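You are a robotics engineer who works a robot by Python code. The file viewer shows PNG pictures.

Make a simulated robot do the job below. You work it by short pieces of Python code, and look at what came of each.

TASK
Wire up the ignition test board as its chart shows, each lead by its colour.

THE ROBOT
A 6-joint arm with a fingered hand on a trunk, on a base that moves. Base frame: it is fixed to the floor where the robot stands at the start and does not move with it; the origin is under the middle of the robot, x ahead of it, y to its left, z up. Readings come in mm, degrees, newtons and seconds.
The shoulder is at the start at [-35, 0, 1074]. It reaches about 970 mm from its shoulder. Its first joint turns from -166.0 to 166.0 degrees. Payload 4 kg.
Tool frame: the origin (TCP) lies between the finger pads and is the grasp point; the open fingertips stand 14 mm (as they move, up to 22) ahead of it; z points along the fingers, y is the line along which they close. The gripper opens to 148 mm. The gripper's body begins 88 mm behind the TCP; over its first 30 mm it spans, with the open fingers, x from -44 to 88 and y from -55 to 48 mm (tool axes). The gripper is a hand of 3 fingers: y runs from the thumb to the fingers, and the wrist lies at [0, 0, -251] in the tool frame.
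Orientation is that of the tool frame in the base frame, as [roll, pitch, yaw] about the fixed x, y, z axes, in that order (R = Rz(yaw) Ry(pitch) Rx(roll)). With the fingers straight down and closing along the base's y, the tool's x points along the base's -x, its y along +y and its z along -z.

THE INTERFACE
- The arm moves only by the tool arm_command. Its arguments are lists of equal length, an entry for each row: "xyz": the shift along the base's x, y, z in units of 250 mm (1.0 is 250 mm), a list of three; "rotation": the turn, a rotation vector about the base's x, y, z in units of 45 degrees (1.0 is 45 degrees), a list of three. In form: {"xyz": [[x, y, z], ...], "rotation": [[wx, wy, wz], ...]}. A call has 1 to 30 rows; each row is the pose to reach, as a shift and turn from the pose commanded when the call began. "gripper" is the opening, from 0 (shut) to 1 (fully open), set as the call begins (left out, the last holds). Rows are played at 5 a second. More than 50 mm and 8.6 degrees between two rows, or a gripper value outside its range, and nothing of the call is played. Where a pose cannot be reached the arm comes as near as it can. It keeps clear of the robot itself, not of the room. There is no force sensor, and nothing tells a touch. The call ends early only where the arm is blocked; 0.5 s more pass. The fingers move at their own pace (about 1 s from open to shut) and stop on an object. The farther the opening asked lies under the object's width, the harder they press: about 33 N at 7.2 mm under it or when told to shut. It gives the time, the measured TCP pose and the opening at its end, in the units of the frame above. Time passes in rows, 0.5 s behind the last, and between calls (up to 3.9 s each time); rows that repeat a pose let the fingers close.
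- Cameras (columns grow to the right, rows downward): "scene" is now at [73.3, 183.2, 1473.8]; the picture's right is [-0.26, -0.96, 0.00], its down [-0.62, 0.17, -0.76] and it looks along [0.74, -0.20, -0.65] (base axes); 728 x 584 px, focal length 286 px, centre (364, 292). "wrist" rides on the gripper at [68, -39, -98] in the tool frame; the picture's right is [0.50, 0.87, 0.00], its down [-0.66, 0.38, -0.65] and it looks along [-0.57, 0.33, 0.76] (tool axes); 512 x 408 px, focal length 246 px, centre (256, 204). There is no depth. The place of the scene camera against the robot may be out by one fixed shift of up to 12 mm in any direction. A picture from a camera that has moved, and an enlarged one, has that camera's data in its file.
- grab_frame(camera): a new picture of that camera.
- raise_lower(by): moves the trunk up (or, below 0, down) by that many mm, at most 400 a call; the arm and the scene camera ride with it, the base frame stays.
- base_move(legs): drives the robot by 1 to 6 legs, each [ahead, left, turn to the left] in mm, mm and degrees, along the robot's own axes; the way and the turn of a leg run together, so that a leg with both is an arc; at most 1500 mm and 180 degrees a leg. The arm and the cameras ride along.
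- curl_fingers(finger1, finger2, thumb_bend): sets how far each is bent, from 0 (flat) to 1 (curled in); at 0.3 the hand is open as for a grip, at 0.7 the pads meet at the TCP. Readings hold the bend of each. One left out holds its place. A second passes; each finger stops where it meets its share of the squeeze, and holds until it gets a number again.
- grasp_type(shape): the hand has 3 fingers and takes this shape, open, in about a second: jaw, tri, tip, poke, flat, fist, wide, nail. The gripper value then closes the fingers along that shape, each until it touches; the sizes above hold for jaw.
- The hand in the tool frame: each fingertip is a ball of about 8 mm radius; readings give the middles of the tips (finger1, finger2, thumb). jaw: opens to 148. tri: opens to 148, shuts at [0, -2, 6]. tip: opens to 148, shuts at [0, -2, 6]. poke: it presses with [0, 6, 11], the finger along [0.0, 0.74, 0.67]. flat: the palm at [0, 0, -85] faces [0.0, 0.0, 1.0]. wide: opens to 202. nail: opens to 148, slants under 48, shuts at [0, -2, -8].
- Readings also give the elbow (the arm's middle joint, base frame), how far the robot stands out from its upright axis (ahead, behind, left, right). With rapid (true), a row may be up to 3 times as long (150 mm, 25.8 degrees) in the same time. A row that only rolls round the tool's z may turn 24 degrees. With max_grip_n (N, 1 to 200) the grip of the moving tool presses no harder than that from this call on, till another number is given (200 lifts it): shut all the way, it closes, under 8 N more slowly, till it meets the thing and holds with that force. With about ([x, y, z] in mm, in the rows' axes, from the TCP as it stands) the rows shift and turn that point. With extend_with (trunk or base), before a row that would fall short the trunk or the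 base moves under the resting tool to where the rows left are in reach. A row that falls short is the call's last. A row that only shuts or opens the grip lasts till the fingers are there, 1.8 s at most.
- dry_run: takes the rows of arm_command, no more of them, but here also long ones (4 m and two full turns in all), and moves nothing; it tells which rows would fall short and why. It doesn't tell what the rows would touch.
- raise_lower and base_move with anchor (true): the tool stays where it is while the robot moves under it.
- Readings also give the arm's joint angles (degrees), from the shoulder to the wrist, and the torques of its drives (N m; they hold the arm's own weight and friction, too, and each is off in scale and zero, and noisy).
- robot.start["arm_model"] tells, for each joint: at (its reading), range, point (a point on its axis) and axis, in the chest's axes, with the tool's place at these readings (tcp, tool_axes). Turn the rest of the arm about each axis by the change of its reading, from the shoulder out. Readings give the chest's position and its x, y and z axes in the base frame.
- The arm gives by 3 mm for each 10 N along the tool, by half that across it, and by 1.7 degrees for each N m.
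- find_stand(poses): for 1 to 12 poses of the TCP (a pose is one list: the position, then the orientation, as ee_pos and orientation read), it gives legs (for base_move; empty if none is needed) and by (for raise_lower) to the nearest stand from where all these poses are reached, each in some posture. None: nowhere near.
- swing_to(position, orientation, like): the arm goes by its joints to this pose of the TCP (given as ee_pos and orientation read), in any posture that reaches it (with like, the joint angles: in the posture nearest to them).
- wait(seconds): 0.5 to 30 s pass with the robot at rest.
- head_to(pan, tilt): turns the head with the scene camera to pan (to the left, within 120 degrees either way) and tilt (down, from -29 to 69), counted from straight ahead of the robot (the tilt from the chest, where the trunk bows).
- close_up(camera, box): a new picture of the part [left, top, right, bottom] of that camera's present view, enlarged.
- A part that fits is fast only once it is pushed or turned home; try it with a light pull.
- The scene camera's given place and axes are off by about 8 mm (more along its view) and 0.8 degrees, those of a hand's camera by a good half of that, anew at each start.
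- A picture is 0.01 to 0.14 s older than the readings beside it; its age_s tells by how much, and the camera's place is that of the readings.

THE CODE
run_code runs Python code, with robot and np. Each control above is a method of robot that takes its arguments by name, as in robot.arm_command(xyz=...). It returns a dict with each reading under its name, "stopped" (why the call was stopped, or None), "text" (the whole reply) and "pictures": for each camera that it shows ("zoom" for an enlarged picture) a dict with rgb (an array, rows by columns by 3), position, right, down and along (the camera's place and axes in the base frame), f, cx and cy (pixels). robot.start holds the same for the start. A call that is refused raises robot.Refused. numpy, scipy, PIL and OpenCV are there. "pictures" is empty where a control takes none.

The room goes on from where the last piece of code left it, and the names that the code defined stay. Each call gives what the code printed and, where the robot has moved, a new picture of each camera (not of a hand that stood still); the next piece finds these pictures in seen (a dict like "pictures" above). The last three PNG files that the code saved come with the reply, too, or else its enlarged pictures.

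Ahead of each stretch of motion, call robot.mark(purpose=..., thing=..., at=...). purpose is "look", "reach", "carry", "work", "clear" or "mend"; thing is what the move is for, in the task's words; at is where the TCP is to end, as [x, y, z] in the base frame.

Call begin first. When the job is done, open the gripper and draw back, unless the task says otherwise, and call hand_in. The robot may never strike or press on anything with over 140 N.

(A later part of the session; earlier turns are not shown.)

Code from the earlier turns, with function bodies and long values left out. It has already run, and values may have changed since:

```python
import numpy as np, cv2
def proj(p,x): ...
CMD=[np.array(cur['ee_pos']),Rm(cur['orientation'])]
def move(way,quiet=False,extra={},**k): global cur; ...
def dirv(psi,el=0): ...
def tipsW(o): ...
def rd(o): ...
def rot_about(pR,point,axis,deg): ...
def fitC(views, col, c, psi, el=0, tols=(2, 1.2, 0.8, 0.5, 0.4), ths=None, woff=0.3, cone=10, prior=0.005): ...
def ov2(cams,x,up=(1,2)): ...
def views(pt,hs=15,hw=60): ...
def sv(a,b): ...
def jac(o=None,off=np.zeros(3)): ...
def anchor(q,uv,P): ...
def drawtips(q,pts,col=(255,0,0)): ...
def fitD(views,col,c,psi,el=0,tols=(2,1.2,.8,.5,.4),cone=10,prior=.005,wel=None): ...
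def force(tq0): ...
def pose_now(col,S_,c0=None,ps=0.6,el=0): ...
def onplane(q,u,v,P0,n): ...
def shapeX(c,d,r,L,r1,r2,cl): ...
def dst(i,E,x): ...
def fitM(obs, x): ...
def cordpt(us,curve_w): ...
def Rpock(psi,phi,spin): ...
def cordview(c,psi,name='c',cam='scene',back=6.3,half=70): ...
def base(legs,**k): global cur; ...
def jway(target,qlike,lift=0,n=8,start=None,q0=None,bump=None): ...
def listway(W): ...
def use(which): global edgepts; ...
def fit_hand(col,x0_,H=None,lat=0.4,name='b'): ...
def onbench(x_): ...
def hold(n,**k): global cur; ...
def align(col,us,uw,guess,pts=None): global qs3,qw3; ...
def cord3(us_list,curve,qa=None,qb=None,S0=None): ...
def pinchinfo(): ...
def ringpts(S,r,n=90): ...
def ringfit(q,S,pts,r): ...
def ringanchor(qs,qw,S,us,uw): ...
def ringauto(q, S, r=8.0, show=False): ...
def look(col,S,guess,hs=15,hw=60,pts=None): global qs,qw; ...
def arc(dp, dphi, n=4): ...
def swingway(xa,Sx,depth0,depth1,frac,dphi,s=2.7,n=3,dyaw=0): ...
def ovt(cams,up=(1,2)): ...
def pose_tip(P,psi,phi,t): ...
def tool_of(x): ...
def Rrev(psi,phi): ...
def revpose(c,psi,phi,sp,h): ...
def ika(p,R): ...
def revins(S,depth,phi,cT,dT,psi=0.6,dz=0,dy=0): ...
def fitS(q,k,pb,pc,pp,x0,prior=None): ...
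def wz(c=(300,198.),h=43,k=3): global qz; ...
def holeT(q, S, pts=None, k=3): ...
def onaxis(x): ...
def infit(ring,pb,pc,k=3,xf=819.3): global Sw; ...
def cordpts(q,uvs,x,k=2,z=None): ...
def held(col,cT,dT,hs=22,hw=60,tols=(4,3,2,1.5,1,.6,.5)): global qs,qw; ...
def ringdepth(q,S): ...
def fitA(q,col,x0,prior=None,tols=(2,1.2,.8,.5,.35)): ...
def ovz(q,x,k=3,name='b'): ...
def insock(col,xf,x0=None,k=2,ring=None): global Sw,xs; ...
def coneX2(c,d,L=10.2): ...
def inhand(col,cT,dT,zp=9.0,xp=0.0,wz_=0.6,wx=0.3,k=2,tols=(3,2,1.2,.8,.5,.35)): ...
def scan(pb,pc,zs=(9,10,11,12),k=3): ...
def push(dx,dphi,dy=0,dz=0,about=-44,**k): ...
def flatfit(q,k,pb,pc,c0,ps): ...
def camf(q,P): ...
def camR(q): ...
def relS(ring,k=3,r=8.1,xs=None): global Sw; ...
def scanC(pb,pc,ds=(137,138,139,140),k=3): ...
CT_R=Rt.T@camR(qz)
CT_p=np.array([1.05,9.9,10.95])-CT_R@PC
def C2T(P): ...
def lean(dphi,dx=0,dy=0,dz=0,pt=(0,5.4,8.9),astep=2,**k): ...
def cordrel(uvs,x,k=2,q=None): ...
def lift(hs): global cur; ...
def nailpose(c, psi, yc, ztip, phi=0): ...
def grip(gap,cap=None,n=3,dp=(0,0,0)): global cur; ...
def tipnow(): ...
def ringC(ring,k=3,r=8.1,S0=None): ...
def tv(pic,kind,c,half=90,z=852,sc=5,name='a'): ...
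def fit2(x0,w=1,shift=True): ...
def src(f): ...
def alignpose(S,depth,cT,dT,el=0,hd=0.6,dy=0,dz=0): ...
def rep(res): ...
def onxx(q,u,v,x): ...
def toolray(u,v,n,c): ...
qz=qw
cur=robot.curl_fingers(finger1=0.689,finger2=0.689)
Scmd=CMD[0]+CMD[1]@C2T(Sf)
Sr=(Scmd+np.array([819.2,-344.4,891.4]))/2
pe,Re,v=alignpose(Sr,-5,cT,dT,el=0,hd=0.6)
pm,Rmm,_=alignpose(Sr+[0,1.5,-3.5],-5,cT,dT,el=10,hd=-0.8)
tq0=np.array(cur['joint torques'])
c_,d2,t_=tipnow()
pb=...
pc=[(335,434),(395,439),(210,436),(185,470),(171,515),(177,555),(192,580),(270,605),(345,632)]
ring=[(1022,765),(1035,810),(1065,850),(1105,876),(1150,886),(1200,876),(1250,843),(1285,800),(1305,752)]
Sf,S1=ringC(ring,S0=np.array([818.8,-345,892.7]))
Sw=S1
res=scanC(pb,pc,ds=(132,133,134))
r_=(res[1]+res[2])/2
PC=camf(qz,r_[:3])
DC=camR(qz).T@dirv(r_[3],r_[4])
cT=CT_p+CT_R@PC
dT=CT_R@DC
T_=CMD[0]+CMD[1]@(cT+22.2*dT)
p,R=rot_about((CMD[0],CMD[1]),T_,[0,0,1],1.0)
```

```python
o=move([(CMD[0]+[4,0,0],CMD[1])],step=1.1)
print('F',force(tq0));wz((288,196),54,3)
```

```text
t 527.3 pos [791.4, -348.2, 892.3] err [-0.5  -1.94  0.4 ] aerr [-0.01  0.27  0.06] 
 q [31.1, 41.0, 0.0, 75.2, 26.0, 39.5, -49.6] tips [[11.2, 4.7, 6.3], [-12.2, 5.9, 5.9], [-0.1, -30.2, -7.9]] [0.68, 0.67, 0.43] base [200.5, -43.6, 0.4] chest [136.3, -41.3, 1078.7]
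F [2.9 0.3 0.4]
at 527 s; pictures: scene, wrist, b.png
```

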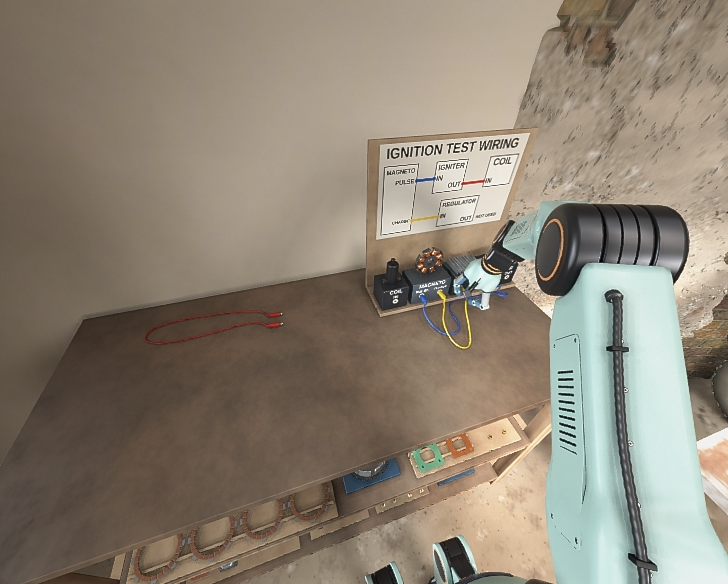

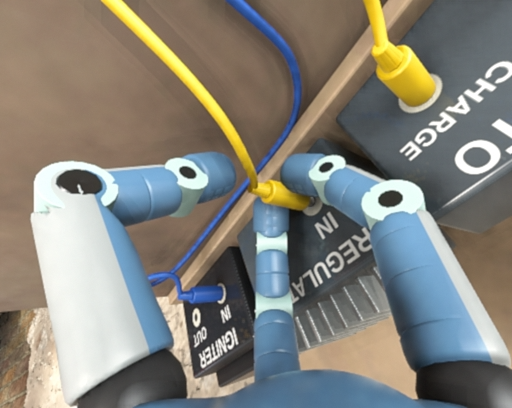

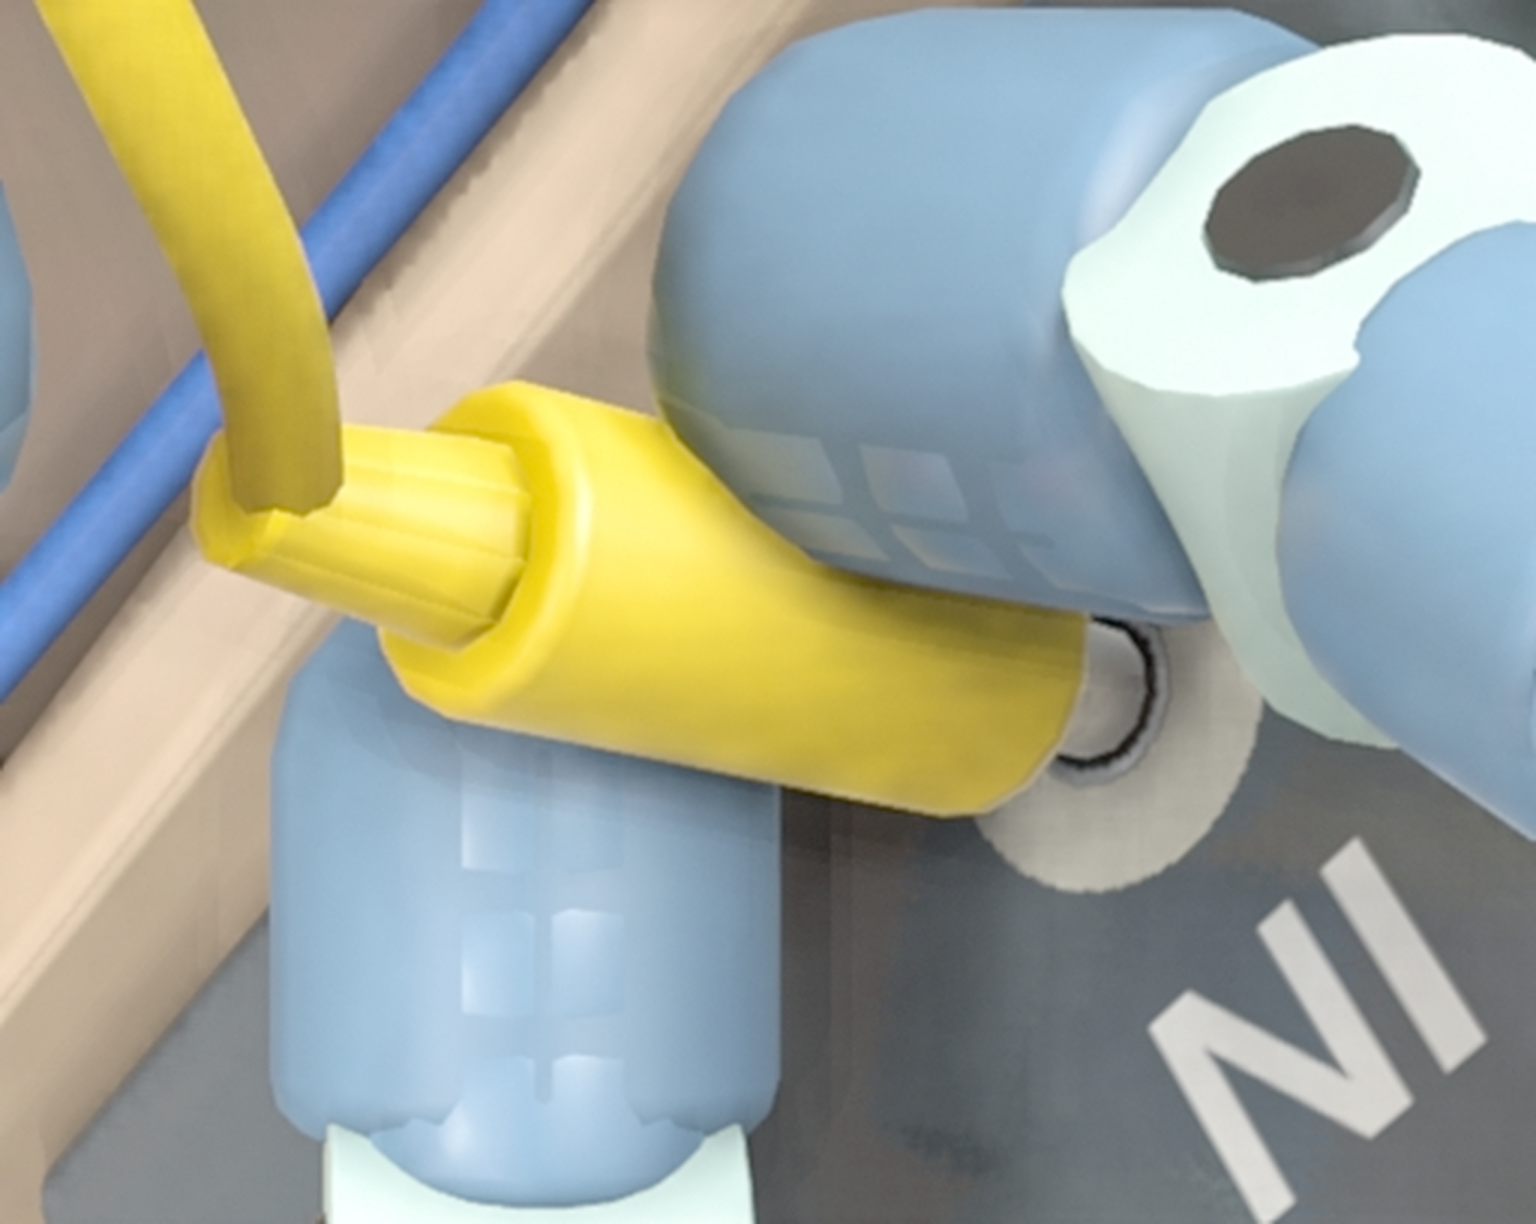

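```python
o=move([(CMD[0]+[3.5,0,0],CMD[1])],step=1.1)
print('F',force(tq0));wz((286,196),54,3)
```

```text
t 528.4 pos [793.2, -346.5, 892.3] err [-2.2  -0.24  0.4 ] aerr [-0.01  0.37  0.06] 
 q [31.0, 41.3, 0.0, 74.6, 25.7, 39.8, -49.1] tips [[11.0, 4.6, 6.0], [-12.3, 3.9, 5.9], [-0.1, -30.2, -7.9]] [0.68, 0.68, 0.43] base [200.5, -43.6, 0.4] chest [136.2, -41.3, 1078.7]
F [4.6 0.9 0.8]
at 528 s; pictures: scene, wrist, b.png
```

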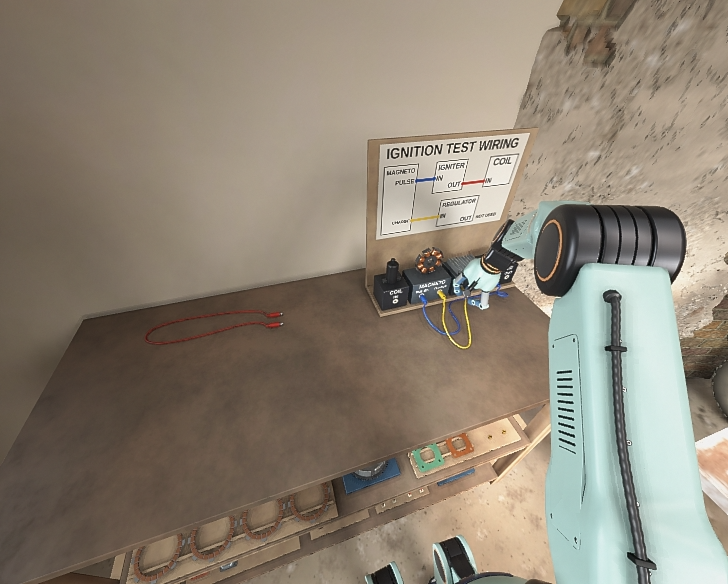

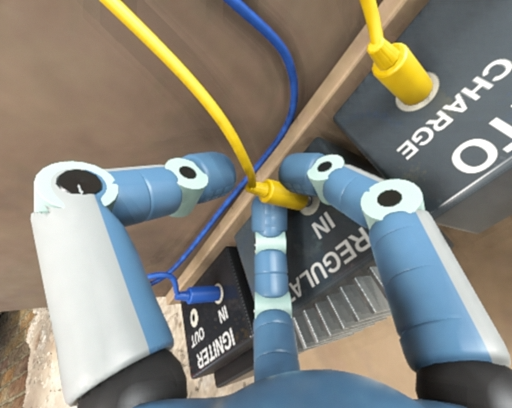

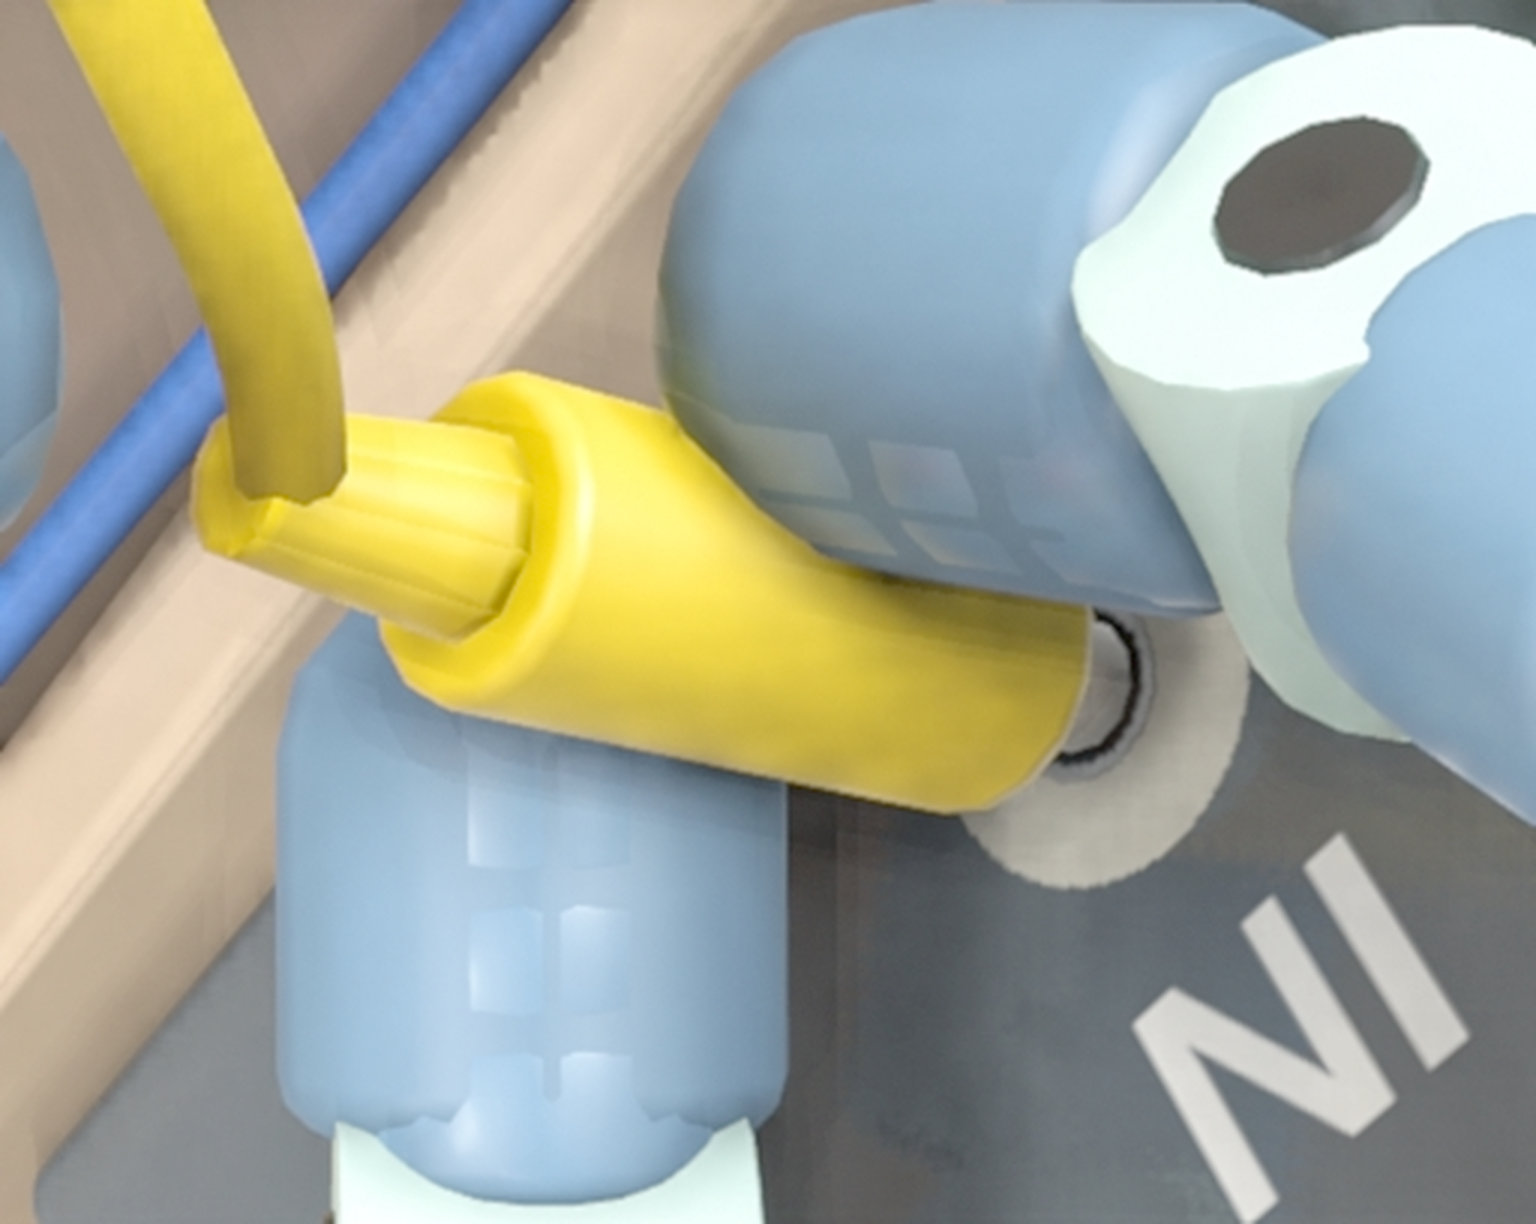

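```python
o=move([(CMD[0]+[4.5,0,0],CMD[1])],step=1.2)
print('F',force(tq0));wz((284,196),54,3)
```

```text
t 529.7 pos [797.9, -346.6, 892.7] err [-2.   -0.34  0.8 ] aerr [-0.01  0.37  0.06] 
 q [30.8, 41.8, 0.0, 73.5, 25.2, 40.3, -48.4] tips [[11.0, 4.6, 6.0], [-12.1, 2.9, 5.6], [-0.1, -30.2, -7.9]] [0.68, 0.68, 0.43] base [200.5, -43.6, 0.4] chest [136.1, -41.4, 1078.6]
F [5.8 1.6 1.6]
at 530 s; pictures: scene, wrist, b.png
```

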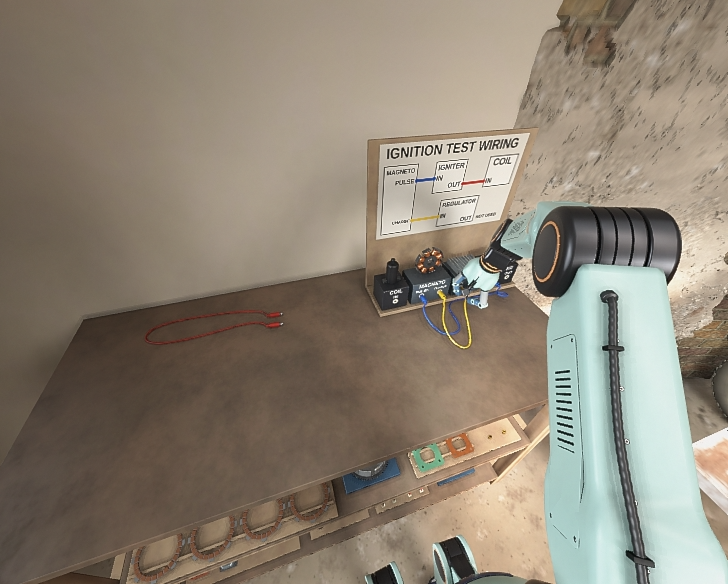

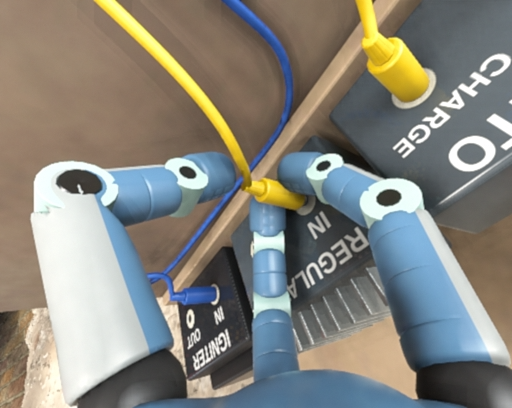

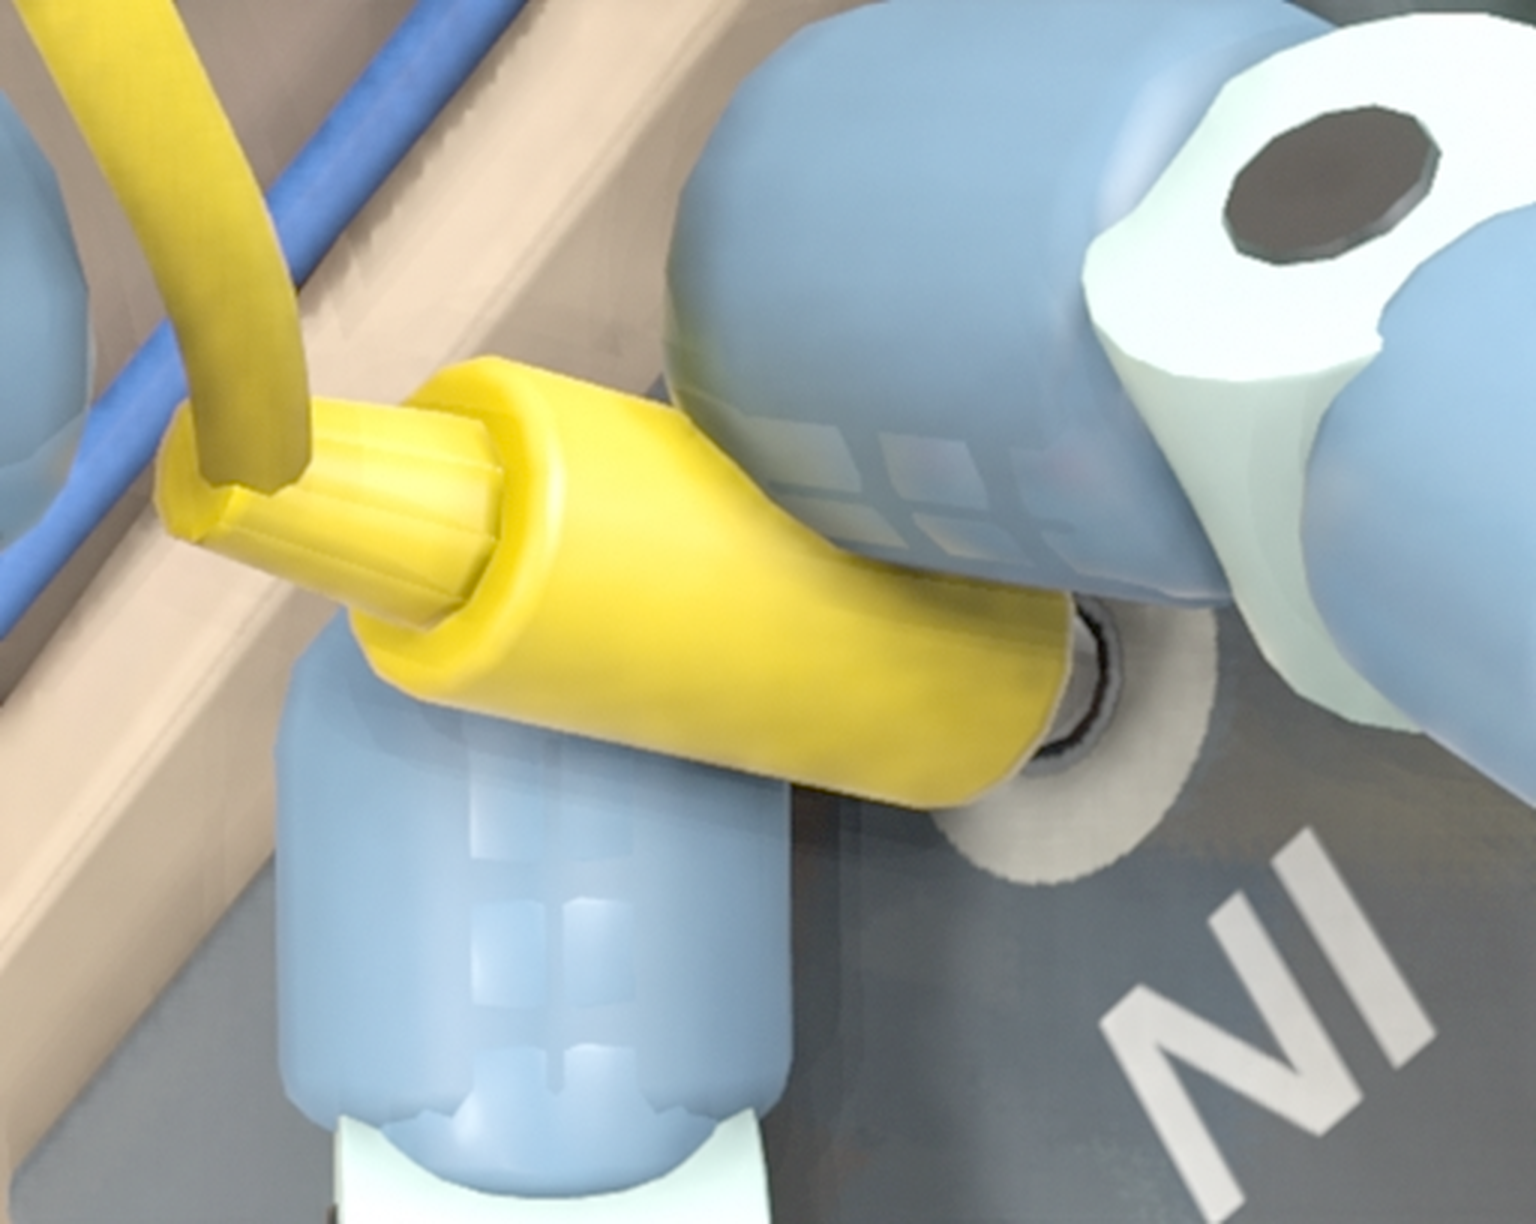

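```python
o=move([(CMD[0]+[-0.5,0,0],CMD[1])],step=1.2,extra={'max_grip_n':24},quiet=True)
cur=robot.curl_fingers(finger1=0.712,finger2=0.712);rd(cur);print('F',force(tq0),cur['ee_pos'])
o=move([(CMD[0]+[4,0,0],CMD[1])],step=1.3)
print('F',force(tq0));wz((284,196),54,3)
```

```text
530.8 [0.68, 0.67, 0.43] [[10.0, 3.1, 7.0], [-11.5, 3.0, 8.0], [-0.1, -30.2, -7.9]]
F [5.1 0.9 1.9] [798.3, -346.4, 892.6]
t 532.1 pos [800.8, -346.6, 889.4] err [-2.6  -0.34 -2.5 ] aerr [-0.01  0.37  0.06] 
 q [30.6, 42.4, 0.0, 72.7, 25.1, 40.3, -48.1] tips [[7.0, 3.0, 6.1], [-7.4, 2.7, 7.0], [-0.1, -30.2, -7.9]] [0.7, 0.7, 0.43] base [200.5, -43.6, 0.4] chest [136.3, -41.6, 1078.6]
F [5.  2.  8.5]
at 532 s; pictures: scene, wrist, b.png
```

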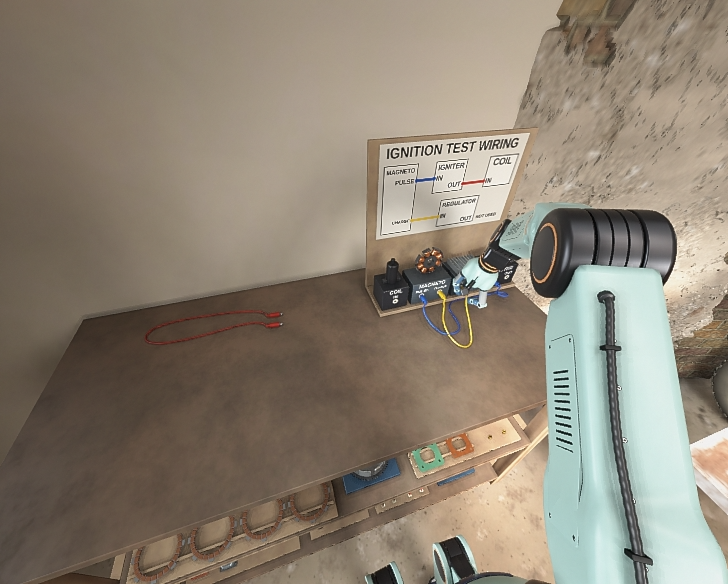

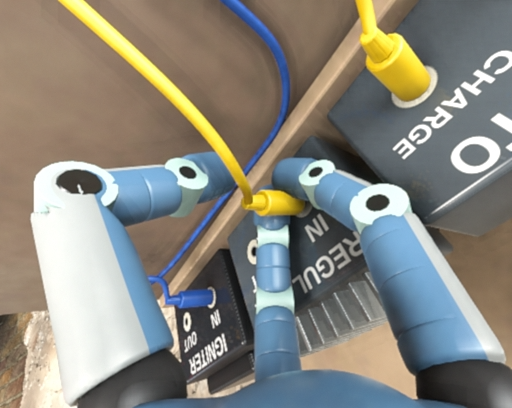

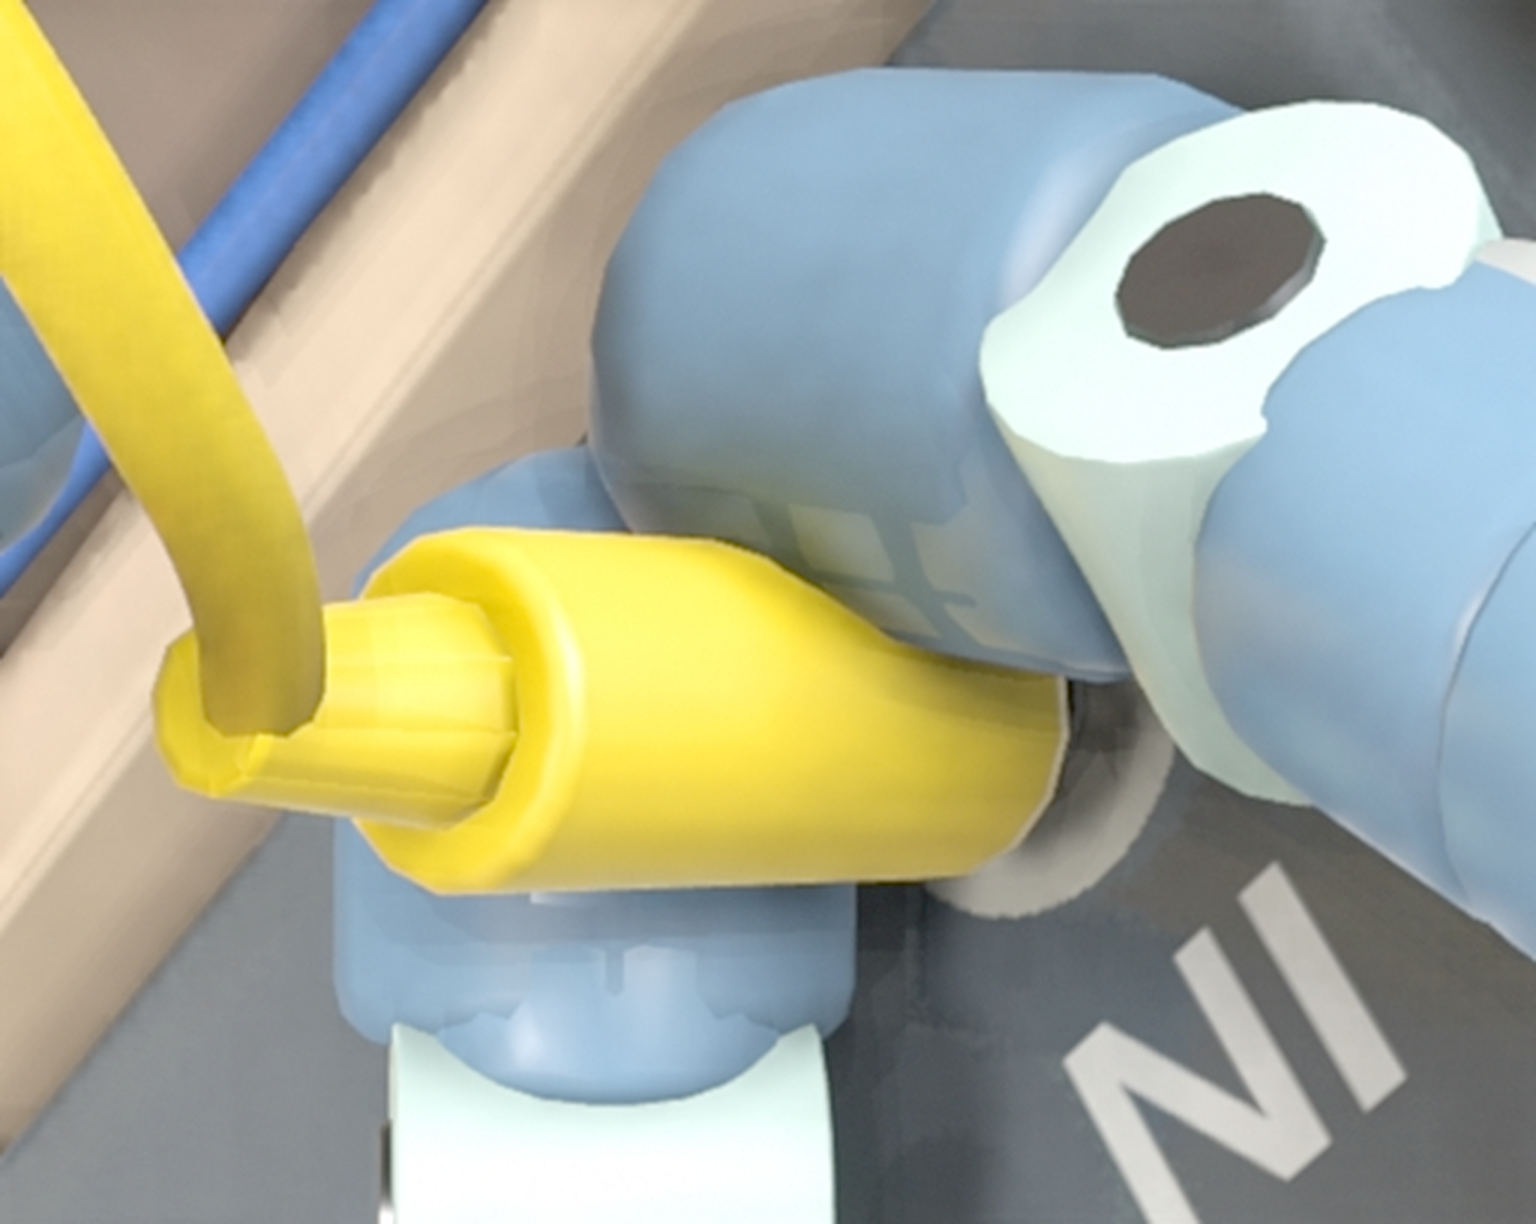

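```python
import inspect, linecache
ks=sorted([k for k in linecache.cache if k.startswith('code') and k[4:].isdigit()],key=lambda k:int(k[4:]))
print(ks[-3:])
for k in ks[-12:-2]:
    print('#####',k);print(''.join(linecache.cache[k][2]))
a_,b_=views(np.array([805,-345,893.]),hs=20,hw=80);sv(a_,b_)
```

```text
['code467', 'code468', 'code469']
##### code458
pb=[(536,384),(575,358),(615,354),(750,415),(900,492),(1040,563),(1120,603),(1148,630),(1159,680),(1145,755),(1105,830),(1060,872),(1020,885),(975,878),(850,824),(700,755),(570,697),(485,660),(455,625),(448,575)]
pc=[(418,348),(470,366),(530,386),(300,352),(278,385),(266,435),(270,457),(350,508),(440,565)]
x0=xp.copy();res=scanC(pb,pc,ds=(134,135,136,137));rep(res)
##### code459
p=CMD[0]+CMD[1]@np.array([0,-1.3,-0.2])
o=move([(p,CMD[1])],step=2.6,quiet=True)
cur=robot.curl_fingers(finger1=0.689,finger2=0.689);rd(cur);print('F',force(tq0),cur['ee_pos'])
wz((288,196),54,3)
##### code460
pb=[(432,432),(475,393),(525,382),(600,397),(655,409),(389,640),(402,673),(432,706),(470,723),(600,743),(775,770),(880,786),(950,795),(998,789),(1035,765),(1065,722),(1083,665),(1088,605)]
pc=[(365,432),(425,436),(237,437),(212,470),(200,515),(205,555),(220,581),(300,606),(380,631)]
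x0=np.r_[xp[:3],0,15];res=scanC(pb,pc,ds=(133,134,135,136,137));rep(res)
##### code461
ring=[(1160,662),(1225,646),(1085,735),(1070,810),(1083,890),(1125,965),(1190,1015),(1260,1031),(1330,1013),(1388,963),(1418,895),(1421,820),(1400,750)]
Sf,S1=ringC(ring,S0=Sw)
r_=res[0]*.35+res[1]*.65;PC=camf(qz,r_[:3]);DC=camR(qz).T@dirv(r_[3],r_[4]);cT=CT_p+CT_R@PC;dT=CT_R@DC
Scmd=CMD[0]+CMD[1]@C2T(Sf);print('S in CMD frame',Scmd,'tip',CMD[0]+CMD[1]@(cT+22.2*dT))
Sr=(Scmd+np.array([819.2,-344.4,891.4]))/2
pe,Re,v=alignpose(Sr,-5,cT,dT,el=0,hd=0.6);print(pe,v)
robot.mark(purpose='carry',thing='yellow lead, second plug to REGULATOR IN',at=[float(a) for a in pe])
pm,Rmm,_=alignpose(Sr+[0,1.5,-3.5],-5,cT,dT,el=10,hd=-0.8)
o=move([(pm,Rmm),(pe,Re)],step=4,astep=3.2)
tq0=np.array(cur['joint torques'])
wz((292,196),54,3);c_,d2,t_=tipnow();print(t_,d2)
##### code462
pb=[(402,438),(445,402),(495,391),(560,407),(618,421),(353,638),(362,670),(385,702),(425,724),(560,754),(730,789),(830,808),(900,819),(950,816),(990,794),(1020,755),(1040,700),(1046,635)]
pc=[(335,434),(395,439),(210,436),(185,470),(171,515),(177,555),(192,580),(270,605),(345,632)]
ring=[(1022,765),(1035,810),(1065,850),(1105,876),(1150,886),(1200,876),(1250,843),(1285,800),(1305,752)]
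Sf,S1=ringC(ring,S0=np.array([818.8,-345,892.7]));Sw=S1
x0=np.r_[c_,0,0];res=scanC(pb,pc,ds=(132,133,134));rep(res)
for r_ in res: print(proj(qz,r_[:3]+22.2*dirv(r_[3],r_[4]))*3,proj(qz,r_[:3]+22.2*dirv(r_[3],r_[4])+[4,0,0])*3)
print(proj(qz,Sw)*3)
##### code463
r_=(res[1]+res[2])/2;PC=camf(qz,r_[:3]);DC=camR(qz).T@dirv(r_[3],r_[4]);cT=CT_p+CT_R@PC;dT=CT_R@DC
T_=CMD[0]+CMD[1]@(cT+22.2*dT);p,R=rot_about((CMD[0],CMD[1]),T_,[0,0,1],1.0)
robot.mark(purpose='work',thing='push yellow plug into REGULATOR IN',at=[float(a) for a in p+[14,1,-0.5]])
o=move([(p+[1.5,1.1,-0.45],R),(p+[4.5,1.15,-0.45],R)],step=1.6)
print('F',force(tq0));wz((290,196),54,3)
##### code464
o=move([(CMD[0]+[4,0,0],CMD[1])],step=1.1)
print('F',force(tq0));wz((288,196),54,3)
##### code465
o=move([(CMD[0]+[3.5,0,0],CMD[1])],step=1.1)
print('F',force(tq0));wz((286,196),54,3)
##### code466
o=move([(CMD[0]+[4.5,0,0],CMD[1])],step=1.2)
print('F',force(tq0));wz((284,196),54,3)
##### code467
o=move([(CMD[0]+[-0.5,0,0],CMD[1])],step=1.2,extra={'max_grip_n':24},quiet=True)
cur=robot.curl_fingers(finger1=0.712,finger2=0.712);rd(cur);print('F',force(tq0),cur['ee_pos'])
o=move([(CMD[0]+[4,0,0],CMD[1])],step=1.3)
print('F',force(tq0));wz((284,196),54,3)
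at 532 s; pictures: a.png, b.png
```

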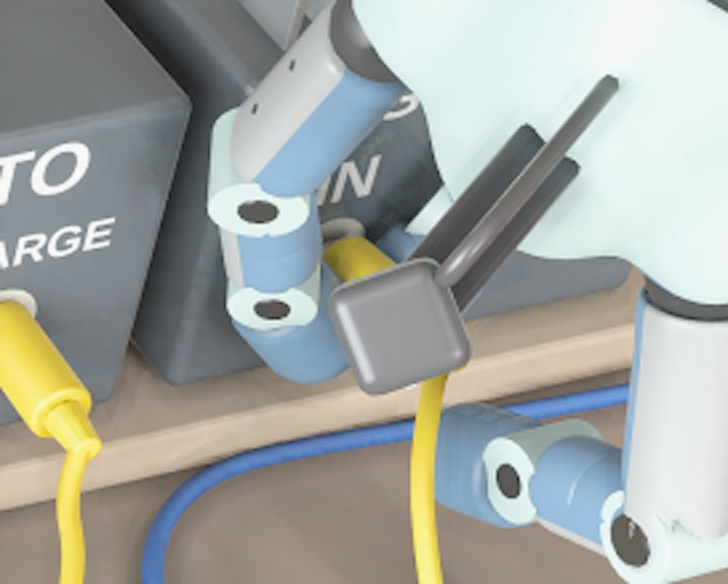

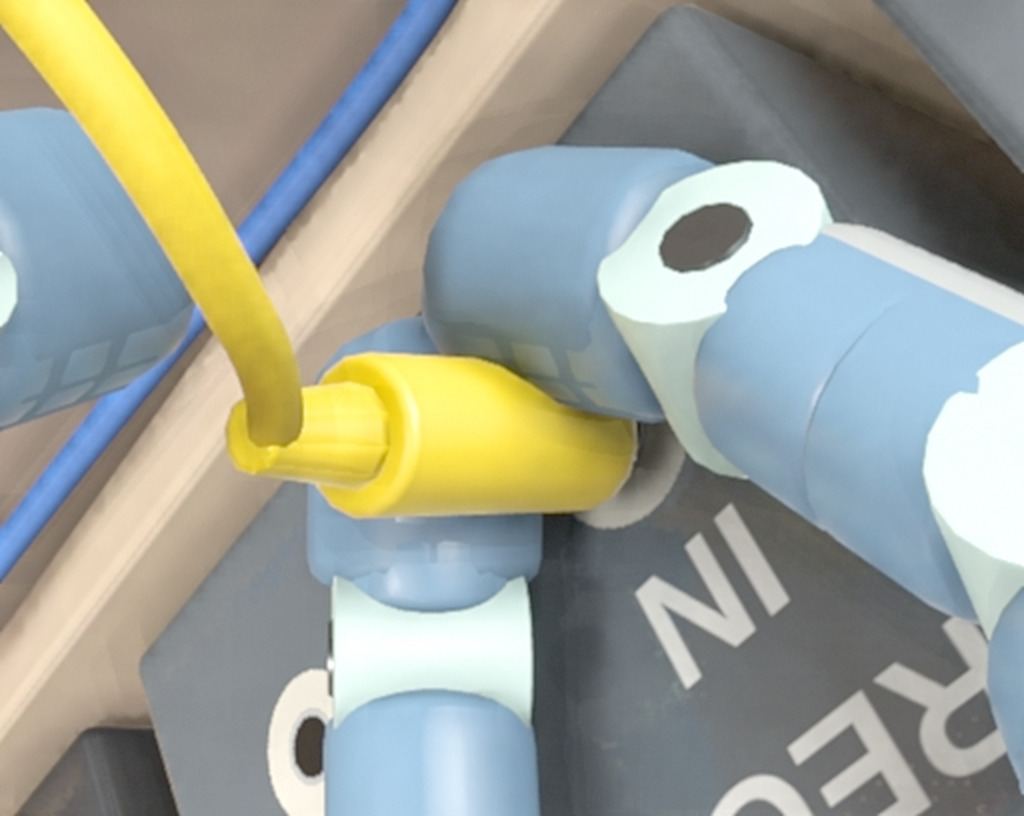

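```python
robot.mark(purpose='mend',thing='yellow plug in REGULATOR IN',at=[float(a) for a in CMD[0]+[-1.5,0,-5]])
o=move([(CMD[0]+[-1.5,-0.3,-5.0],CMD[1])],step=1.8)
print('F',force(tq0));wz((284,196),54,3)
```

```text
t 533.1 pos [800.6, -346.8, 886.1] err [-1.3  -0.24 -0.8 ] aerr [-0.11  0.16  0.16] 
 q [30.6, 42.6, 0.0, 73.0, 25.6, 39.6, -48.7] tips [[4.8, 4.1, 5.7], [-4.7, 4.2, 6.3], [-0.1, -30.2, -7.9]] [0.71, 0.7, 0.43] base [200.5, -43.6, 0.4] chest [136.6, -41.4, 1078.7]
F [2.  0.8 4.7]
at 533 s; pictures: scene, wrist, b.png
```

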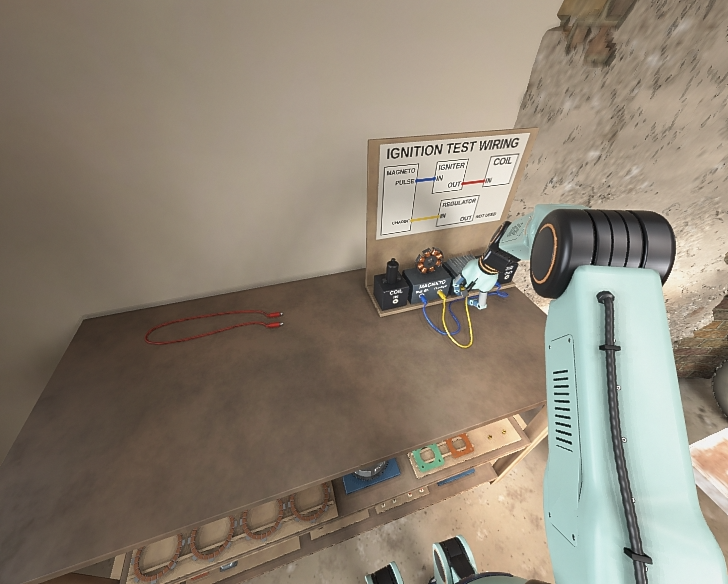

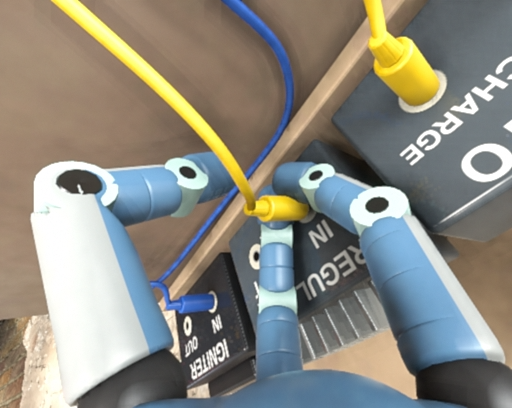

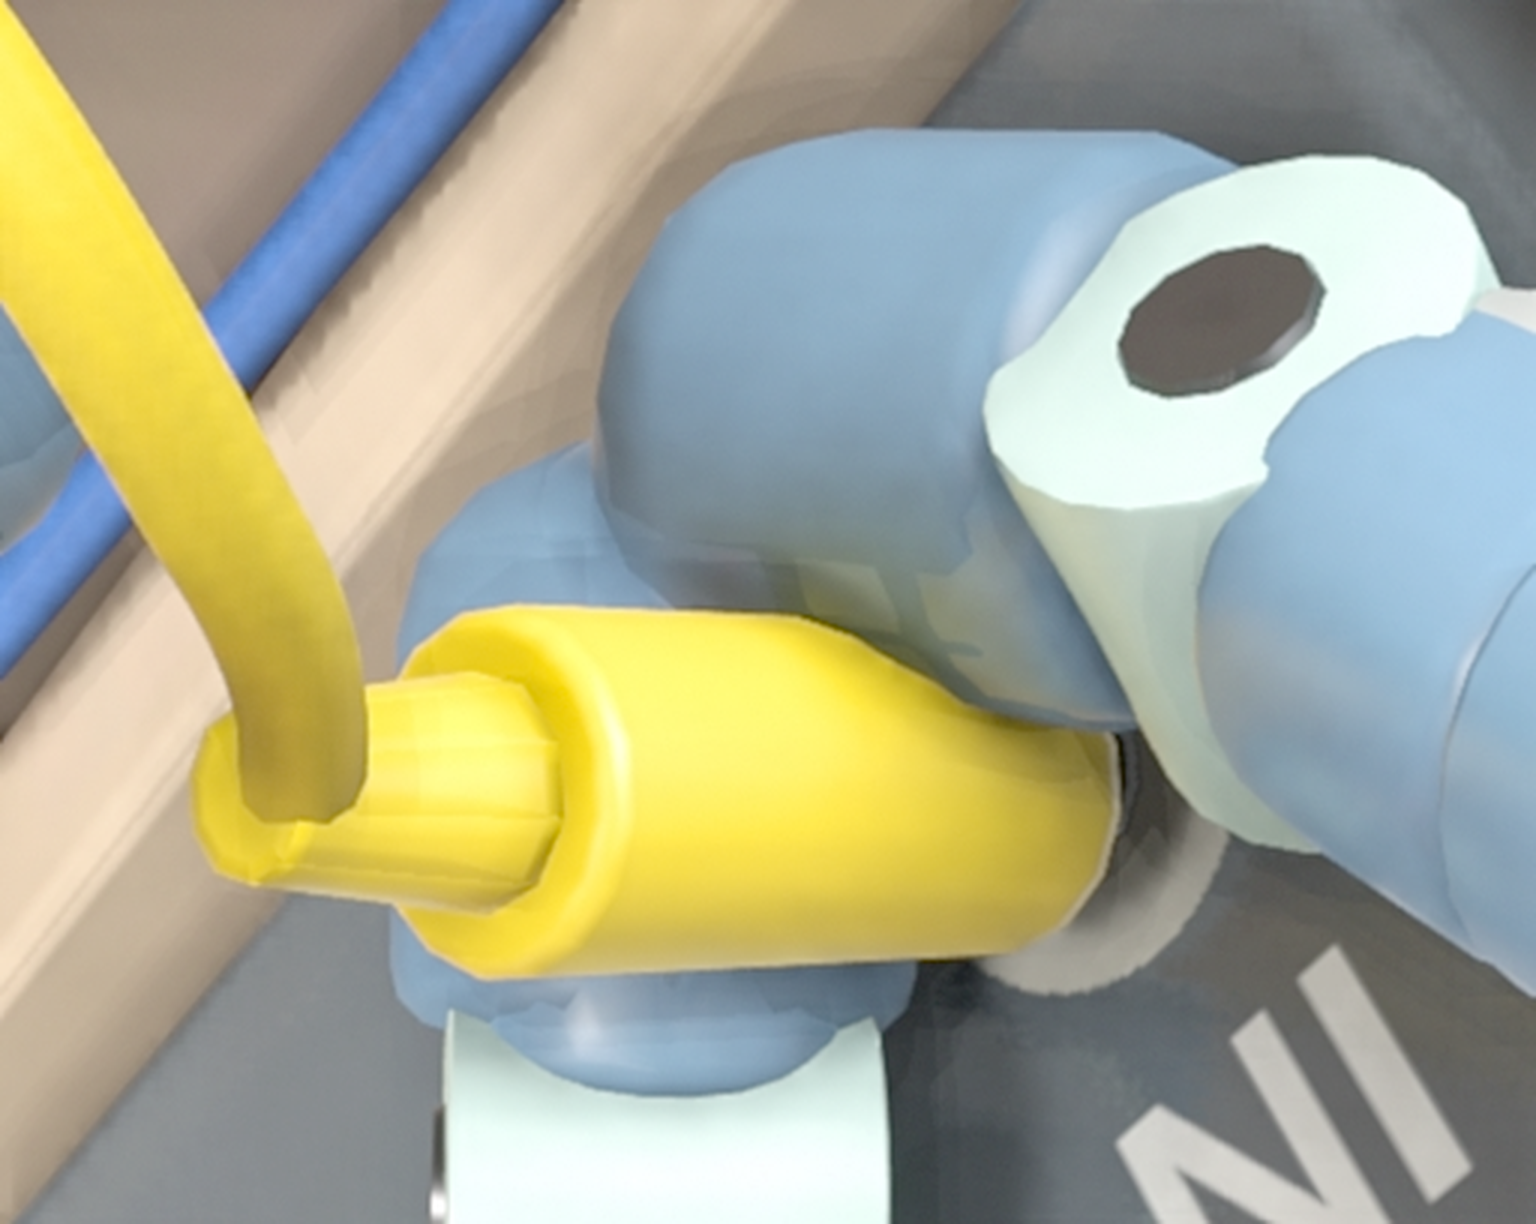

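```python
pb=[(403,672),(445,625),(510,604),(600,606),(700,611),(790,616),(400,912),(440,952),(490,977),(600,974),(760,967),(900,960),(990,954),(1030,942),(1075,910),(1105,860),(1118,800),(1115,745)]
pc=[(380,683),(450,673),(225,716),(200,745),(192,785),(205,840),(245,880),(320,895),(385,903)]
ring=[(985,965),(1020,985),(1065,993),(1110,984),(1160,955),(1200,905),(1222,850)]
Sf,S1=ringC(ring,S0=np.array([818.8,-345,892.7]));Sw=S1
x0=np.r_[np.array([801,-345,895.]),0,-8];res=scanC(pb,pc,ds=(124,126,128,130));rep(res)
print(cur['ee_pos'],tipsW(cur))
```

```text
ring free [ 820.56 -347.05  891.5 ] 0.47 cam [ 27.36   2.34 136.82] | on old depth [ 818.38 -345.75  892.72] cam [ 26.75   2.12 134.08]
None [ 1.11 -9.  ] 0.07 cam [ 13.44   2.22 121.05] tool [ 2.33  3.97 -9.19] cone end [  2.72 -15.92 -21.13] tip-S [ 3.62  0.27 -0.05]
124 [ 2.89 -7.46] 0.127 cam [ 13.73   2.29 123.89] tool [ 0.84  5.18 -7.08] cone end [  0.51 -15.03 -18.48] tip-S [ 5.64 -0.47 -0.96]
126 [ 4.16 -6.36] 0.194 cam [ 13.93   2.34 125.81] tool [-0.18  5.99 -5.65] cone end [ -1.01 -14.41 -16.66] tip-S [ 6.99 -0.95 -1.55]
128 [ 5.46 -5.22] 0.265 cam [ 14.12   2.39 127.73] tool [-1.19  6.81 -4.23] cone end [ -2.55 -13.79 -14.81] tip-S [ 8.32 -1.41 -2.13]
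130 [ 6.98 -3.91] 0.338 cam [ 14.33   2.43 129.66] tool [-2.2   7.63 -2.78] cone end [ -4.17 -13.16 -12.88] tip-S [ 9.64 -1.79 -2.65]
[ 800.08 -345.9   896.15] yaw -1.1 pitch down 31.0
[ 802.04 -347.33  894.65] yaw 0.9 pitch down 29.4
[ 803.37 -348.29  893.63] yaw 2.3 pitch down 28.3
[ 804.69 -349.26  892.62] yaw 3.8 pitch down 27.1
[ 806.03 -350.22  891.59] yaw 5.4 pitch down 25.8
[800.6, -346.8, 886.1] [[ 806.35 -341.79  882.33]
 [ 807.02 -351.28  881.83]
 [ 769.66 -348.04  882.17]]
at 533 s; pictures: none, as the robot has not moved
```

```python
ks=sorted([k for k in linecache.cache if k.startswith('code') and k[4:].isdigit()],key=lambda k:int(k[4:]))
dT=np.array([0,np.cos(np.radians(6)),np.sin(np.radians(6))]);cT=np.array([1.4,11.3,6.5])
pe,Re,v=alignpose(Sr,9.1,cT,dT,el=0,hd=0.6);print(pe,v,CMD[0])
cur=robot.curl_fingers(finger1=0.635,finger2=0.635);rd(cur);print('F',force(tq0),cur['ee_pos'])
wz((284,196),54,3)
```

```text
[ 793.8  -346.12  896.84] [0.6 6. ] [ 801.9  -346.56  886.9 ]
534.3 [0.65, 0.66, 0.43] [[14.7, 8.5, 6.1], [-14.3, 7.7, 5.0], [-0.1, -30.2, -7.9]]
F [6.2 0.5 0.9] [799.3, -347.6, 888.9]
at 534 s; pictures: scene, wrist, b.png
```

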